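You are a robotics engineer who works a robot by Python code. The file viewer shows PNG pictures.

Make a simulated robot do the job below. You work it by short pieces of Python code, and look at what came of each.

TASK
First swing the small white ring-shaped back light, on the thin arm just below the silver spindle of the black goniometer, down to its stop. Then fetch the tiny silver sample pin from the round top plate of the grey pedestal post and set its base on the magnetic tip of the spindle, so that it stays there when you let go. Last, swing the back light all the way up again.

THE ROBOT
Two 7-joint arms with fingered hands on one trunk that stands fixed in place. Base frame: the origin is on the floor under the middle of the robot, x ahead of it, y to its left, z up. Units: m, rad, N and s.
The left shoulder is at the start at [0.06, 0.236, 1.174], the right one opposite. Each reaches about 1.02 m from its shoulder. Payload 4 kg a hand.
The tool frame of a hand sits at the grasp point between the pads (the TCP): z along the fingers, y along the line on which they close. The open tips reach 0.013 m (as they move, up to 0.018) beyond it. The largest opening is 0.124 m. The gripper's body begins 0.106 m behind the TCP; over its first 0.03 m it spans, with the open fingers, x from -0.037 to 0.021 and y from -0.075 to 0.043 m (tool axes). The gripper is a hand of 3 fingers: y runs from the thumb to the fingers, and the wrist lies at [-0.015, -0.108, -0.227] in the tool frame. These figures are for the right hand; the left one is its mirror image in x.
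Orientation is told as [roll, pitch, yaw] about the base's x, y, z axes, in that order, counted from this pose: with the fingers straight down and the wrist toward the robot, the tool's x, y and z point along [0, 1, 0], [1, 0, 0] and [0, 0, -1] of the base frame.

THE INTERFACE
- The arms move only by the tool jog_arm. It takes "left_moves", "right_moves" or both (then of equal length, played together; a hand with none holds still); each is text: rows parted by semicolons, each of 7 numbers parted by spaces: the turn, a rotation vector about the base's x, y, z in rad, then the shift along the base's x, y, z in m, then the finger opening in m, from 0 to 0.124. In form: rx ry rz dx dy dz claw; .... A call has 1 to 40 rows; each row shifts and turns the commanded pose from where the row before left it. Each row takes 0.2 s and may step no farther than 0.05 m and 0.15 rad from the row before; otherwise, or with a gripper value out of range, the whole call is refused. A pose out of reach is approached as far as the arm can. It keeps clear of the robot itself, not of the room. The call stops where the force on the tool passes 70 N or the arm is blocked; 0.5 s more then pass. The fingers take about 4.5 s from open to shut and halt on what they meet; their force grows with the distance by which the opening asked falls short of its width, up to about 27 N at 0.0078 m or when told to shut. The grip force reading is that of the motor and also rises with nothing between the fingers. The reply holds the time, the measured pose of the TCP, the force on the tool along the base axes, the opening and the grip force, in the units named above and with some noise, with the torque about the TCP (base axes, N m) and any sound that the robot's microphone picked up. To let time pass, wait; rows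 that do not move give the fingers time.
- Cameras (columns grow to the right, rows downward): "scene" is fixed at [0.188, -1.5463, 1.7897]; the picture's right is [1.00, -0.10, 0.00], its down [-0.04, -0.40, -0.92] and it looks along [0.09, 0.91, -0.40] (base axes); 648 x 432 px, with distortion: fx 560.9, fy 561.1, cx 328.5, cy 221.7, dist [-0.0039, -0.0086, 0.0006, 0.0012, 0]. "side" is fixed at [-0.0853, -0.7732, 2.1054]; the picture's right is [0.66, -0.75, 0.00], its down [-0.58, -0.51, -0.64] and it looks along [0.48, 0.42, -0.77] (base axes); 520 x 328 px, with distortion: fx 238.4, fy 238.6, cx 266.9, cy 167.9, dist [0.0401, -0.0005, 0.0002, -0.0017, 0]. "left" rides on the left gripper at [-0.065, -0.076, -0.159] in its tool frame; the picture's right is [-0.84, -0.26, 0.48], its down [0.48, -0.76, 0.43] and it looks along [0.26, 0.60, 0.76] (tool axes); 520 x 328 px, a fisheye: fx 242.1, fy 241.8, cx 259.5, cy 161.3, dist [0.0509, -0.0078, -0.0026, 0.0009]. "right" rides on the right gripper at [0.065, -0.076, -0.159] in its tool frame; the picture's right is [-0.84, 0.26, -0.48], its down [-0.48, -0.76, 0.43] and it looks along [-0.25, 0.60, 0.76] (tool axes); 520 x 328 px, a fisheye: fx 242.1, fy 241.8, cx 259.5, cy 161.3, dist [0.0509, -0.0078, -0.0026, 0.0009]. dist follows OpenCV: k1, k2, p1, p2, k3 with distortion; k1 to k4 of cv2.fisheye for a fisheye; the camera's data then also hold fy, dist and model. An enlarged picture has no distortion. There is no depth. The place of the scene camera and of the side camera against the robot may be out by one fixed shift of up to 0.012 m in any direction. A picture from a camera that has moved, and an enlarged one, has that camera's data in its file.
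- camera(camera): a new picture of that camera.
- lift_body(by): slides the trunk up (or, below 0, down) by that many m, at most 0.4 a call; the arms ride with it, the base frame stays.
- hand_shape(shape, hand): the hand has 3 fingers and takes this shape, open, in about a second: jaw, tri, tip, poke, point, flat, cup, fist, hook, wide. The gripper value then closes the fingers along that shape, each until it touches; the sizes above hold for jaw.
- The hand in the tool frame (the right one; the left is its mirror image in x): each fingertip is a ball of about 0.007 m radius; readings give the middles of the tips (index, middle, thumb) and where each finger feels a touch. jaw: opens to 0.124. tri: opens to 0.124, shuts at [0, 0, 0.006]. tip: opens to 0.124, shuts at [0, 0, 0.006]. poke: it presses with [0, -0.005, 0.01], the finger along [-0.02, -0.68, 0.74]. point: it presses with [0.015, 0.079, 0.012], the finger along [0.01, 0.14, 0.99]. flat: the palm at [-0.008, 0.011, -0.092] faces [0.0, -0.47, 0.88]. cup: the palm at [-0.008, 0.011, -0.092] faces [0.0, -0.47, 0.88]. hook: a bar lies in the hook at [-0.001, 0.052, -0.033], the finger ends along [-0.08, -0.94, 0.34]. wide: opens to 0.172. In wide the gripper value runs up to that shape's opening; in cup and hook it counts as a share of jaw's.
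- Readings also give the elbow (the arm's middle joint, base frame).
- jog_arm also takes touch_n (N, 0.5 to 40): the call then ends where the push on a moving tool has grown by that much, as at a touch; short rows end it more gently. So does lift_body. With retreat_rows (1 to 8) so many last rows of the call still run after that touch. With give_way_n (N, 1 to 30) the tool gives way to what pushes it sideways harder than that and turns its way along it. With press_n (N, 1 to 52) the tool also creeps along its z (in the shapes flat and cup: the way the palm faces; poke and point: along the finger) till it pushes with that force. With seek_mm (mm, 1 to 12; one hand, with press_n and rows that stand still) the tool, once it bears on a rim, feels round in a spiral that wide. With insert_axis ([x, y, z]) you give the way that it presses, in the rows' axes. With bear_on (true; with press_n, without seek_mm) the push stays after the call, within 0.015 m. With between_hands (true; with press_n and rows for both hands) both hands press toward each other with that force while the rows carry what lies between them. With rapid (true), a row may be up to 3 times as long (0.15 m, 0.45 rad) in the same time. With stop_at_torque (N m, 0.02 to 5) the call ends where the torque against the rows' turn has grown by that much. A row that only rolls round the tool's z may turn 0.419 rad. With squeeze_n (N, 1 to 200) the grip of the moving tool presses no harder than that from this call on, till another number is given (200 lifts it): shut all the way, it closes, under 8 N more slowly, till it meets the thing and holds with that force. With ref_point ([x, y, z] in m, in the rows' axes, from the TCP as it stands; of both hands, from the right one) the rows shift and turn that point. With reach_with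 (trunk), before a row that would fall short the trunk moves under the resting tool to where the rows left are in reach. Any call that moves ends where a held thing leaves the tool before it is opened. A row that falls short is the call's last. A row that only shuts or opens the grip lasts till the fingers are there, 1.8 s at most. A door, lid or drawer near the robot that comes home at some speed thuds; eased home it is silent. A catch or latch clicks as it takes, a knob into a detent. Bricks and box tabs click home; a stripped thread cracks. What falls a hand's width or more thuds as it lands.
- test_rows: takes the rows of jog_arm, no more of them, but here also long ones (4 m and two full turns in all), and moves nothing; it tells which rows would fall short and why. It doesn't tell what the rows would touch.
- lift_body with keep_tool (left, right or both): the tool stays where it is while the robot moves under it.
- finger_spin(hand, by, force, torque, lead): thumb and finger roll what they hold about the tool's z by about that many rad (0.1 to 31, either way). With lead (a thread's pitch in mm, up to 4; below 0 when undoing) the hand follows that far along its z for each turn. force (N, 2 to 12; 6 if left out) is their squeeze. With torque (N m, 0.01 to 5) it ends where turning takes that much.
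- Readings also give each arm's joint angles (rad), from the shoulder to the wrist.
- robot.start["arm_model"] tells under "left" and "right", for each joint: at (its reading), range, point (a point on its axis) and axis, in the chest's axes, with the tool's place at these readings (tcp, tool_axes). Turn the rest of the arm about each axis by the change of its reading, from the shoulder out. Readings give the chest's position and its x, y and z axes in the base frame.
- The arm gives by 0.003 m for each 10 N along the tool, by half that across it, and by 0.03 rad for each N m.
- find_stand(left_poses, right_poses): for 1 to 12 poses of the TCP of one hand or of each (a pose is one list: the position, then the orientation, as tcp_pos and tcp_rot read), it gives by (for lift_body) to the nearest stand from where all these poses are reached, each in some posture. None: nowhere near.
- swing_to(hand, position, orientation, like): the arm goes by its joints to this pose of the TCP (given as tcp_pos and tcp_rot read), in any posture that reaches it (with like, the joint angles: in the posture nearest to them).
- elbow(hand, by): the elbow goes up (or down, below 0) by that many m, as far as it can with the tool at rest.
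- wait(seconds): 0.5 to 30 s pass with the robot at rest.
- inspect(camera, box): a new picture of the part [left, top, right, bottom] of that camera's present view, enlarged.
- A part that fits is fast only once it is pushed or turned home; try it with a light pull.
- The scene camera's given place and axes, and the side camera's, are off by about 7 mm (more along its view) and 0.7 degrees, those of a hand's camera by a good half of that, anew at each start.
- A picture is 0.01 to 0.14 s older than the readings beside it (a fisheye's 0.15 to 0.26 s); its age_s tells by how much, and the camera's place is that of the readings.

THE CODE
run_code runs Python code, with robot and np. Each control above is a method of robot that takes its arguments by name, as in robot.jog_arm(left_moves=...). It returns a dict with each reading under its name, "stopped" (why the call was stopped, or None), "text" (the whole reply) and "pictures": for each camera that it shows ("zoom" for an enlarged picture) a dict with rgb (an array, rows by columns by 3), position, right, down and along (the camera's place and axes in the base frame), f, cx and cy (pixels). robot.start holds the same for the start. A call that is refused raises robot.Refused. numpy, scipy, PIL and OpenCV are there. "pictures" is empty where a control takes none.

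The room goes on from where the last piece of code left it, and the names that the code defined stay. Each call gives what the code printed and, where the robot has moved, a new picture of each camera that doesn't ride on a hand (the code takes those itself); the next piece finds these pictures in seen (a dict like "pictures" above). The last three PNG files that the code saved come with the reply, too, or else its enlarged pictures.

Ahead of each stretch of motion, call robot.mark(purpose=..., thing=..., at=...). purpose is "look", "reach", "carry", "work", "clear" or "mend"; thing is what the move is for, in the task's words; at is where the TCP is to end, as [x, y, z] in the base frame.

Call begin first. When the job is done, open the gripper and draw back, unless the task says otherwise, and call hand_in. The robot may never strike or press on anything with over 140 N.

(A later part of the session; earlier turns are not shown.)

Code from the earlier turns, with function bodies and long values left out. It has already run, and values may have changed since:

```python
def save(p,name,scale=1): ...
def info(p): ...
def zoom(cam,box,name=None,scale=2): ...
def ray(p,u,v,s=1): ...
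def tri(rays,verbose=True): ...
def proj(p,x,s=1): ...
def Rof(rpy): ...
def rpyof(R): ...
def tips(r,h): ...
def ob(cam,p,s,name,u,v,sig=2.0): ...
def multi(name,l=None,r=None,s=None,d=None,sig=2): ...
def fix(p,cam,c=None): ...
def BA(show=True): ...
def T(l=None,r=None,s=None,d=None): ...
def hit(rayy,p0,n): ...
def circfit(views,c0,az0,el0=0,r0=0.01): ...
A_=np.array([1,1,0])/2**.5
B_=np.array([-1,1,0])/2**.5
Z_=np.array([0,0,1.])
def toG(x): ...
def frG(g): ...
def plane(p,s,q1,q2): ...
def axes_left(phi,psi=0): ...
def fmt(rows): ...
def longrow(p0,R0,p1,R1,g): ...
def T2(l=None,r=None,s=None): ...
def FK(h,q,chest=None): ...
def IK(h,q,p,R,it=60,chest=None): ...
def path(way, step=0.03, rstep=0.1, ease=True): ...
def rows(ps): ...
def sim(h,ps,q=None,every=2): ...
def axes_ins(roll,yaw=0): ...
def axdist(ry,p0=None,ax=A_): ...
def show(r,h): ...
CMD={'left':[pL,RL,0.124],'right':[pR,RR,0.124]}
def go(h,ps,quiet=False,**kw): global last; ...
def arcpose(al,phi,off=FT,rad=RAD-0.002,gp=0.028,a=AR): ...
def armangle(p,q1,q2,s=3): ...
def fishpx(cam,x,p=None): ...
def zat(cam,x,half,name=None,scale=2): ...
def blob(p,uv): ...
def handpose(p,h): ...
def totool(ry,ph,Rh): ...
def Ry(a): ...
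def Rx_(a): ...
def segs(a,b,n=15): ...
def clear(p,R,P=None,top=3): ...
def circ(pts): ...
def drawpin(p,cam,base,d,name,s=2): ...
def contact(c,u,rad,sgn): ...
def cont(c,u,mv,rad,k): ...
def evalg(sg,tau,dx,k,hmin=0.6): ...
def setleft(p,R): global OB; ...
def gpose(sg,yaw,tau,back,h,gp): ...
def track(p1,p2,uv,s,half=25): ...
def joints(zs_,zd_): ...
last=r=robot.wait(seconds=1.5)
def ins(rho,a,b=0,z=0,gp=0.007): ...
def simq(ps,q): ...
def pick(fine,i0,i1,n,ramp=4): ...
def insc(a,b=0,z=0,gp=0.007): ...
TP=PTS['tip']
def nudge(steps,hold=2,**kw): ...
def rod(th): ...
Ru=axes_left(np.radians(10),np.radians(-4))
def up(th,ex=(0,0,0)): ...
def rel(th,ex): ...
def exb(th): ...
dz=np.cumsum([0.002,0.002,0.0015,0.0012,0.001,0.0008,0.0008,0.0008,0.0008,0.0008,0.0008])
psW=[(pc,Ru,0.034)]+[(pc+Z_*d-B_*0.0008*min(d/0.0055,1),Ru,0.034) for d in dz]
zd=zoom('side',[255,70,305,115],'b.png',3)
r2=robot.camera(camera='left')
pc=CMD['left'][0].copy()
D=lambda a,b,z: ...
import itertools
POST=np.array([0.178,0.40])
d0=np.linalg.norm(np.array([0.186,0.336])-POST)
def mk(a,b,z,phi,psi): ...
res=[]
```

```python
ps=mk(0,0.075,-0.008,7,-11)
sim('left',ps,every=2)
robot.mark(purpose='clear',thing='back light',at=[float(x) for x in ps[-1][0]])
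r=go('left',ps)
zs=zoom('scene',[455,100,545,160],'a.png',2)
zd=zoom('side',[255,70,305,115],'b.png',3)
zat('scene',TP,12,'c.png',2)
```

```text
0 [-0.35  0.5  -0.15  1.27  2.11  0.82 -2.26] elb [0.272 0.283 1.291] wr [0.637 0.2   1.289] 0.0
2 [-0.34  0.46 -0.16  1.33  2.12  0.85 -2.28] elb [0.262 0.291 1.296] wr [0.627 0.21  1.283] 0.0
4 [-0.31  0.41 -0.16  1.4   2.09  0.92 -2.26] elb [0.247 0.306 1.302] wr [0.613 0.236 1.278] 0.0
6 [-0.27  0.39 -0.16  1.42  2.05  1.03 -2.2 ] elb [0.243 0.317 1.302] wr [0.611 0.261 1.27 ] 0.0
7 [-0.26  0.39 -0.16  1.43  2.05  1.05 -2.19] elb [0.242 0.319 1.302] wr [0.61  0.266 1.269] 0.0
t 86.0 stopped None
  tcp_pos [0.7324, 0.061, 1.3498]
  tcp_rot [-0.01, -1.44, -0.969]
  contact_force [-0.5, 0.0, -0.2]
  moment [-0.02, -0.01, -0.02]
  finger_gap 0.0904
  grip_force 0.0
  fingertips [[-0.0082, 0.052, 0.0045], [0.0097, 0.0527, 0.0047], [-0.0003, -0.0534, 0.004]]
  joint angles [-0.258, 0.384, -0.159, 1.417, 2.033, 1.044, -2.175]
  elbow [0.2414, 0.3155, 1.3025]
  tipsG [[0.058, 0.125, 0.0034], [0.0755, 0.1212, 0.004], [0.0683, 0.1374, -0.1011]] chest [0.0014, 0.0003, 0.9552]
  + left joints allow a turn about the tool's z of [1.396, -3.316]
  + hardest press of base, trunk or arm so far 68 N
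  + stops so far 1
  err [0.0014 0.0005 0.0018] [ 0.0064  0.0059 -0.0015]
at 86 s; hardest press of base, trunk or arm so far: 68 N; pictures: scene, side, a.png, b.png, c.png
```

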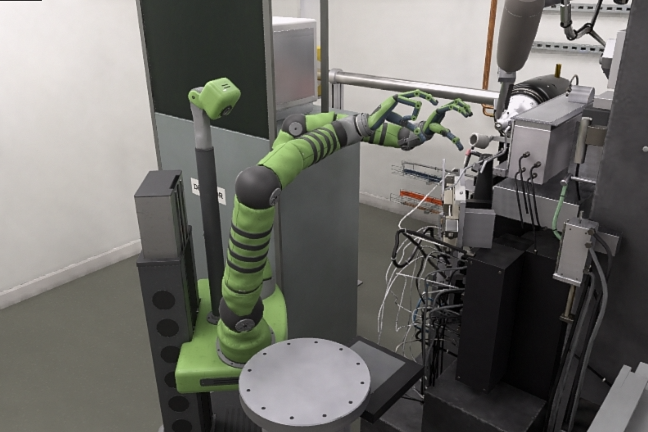

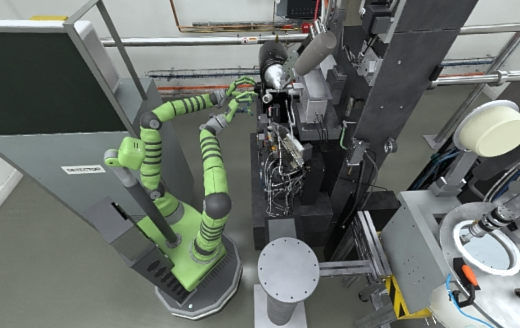

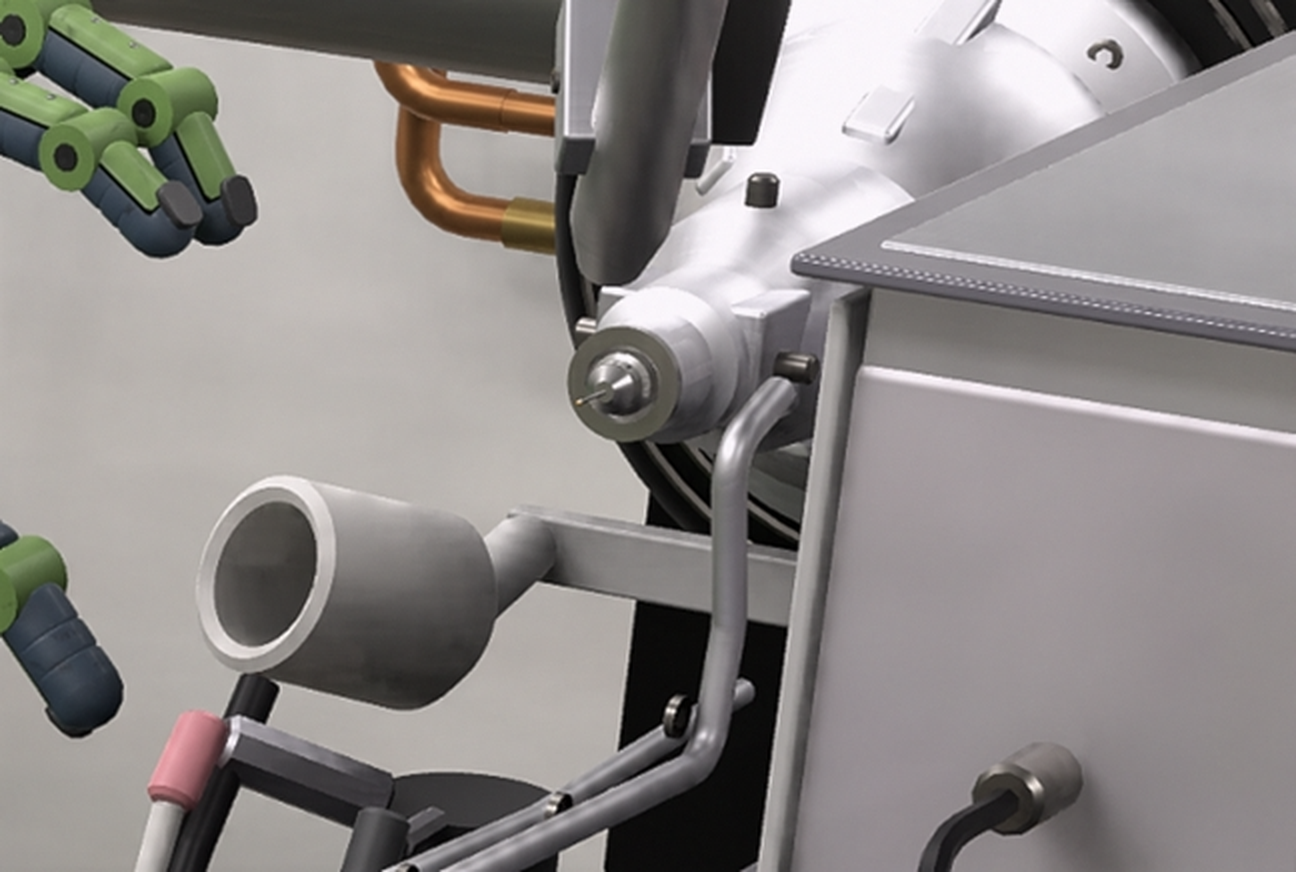

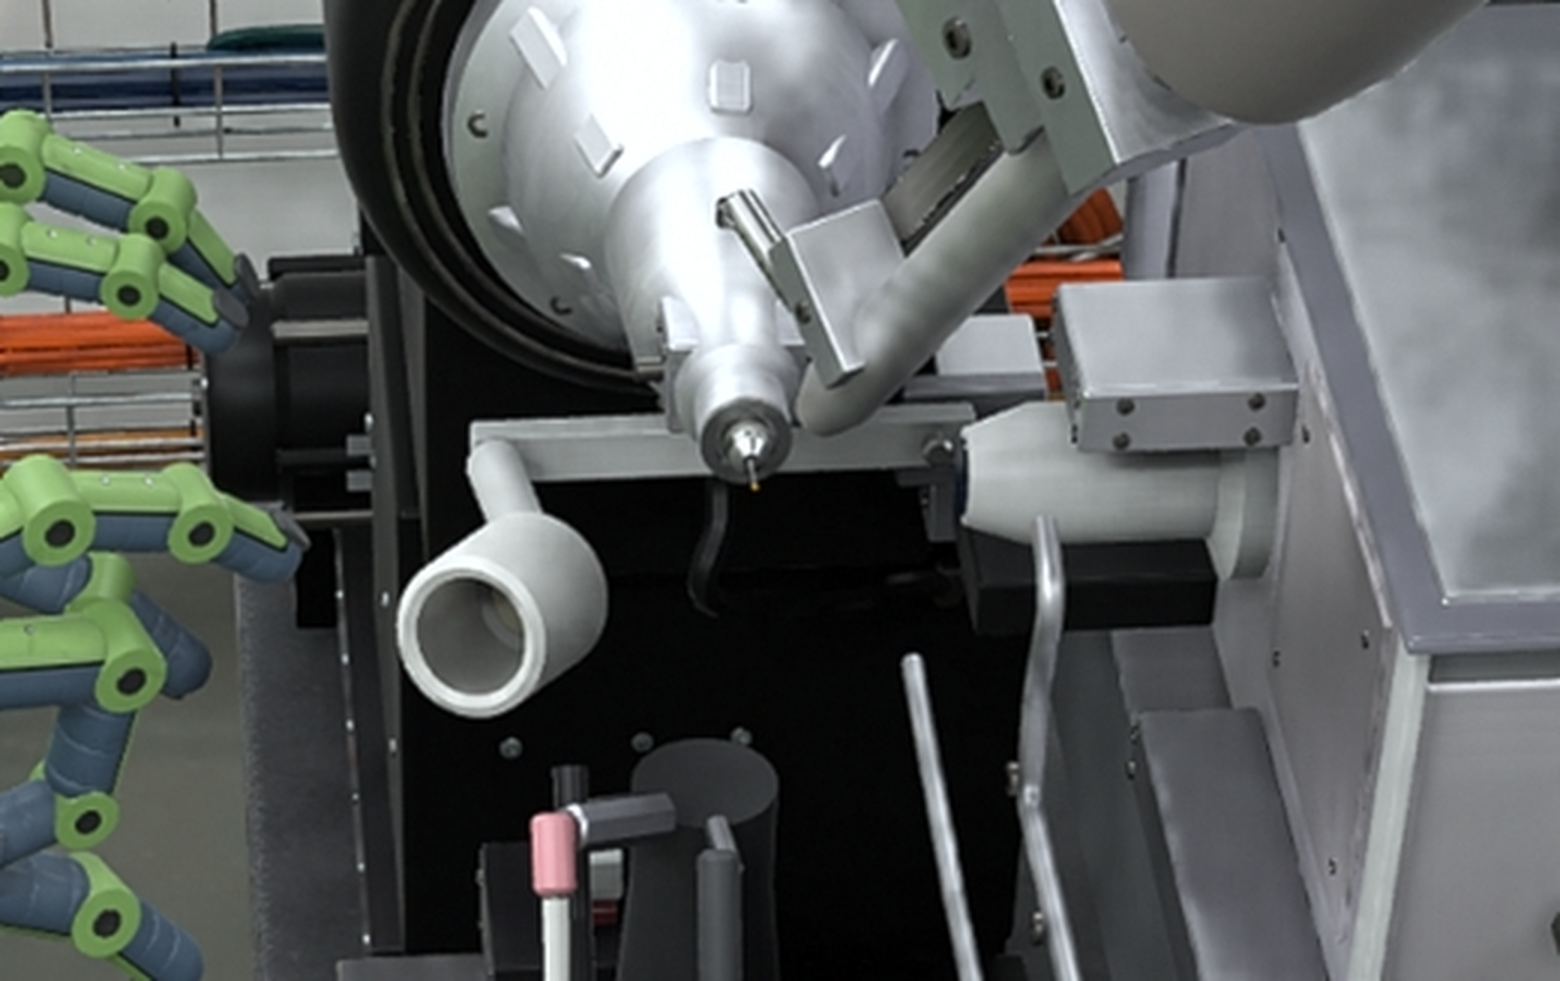

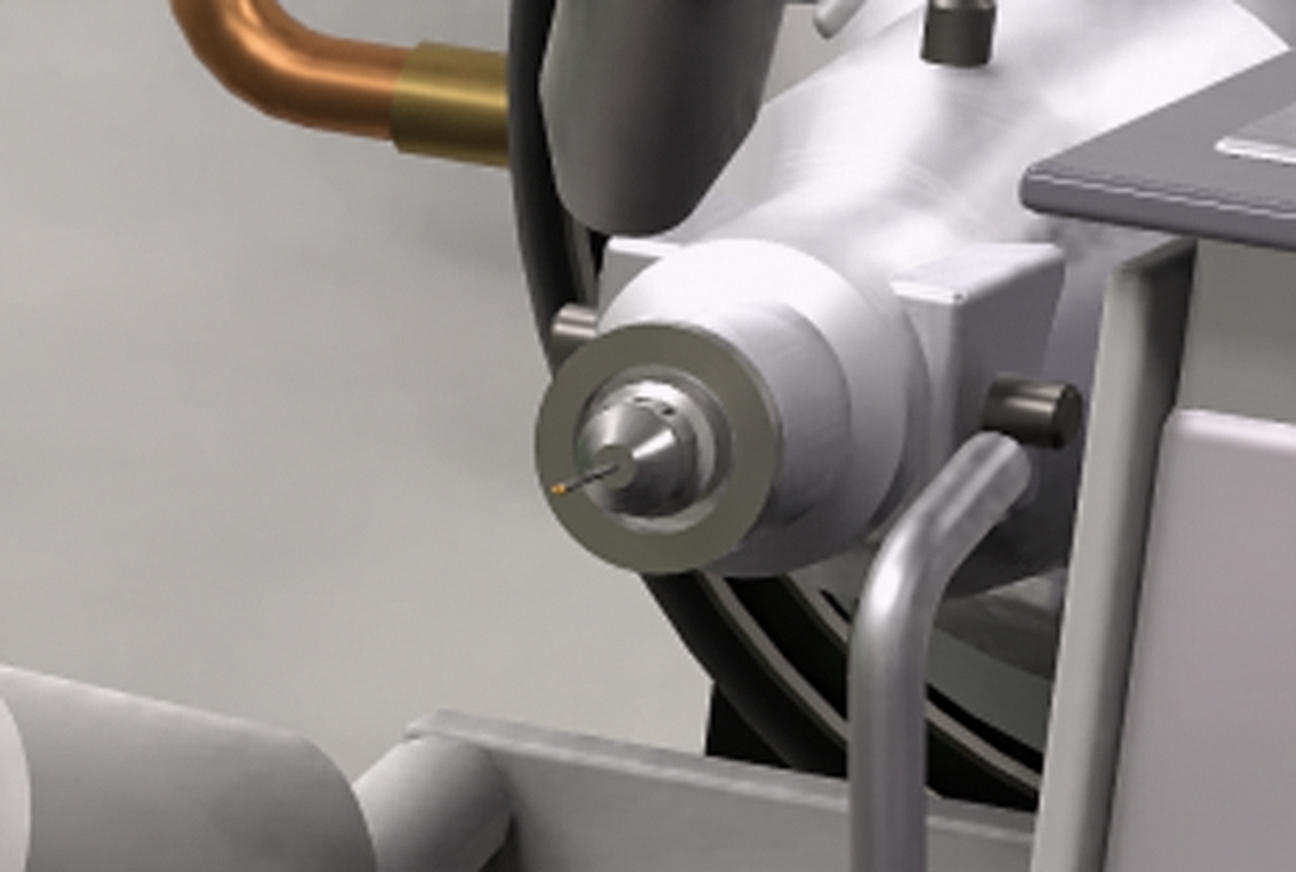

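Request:
hand_in()

```text
Handed in.
```

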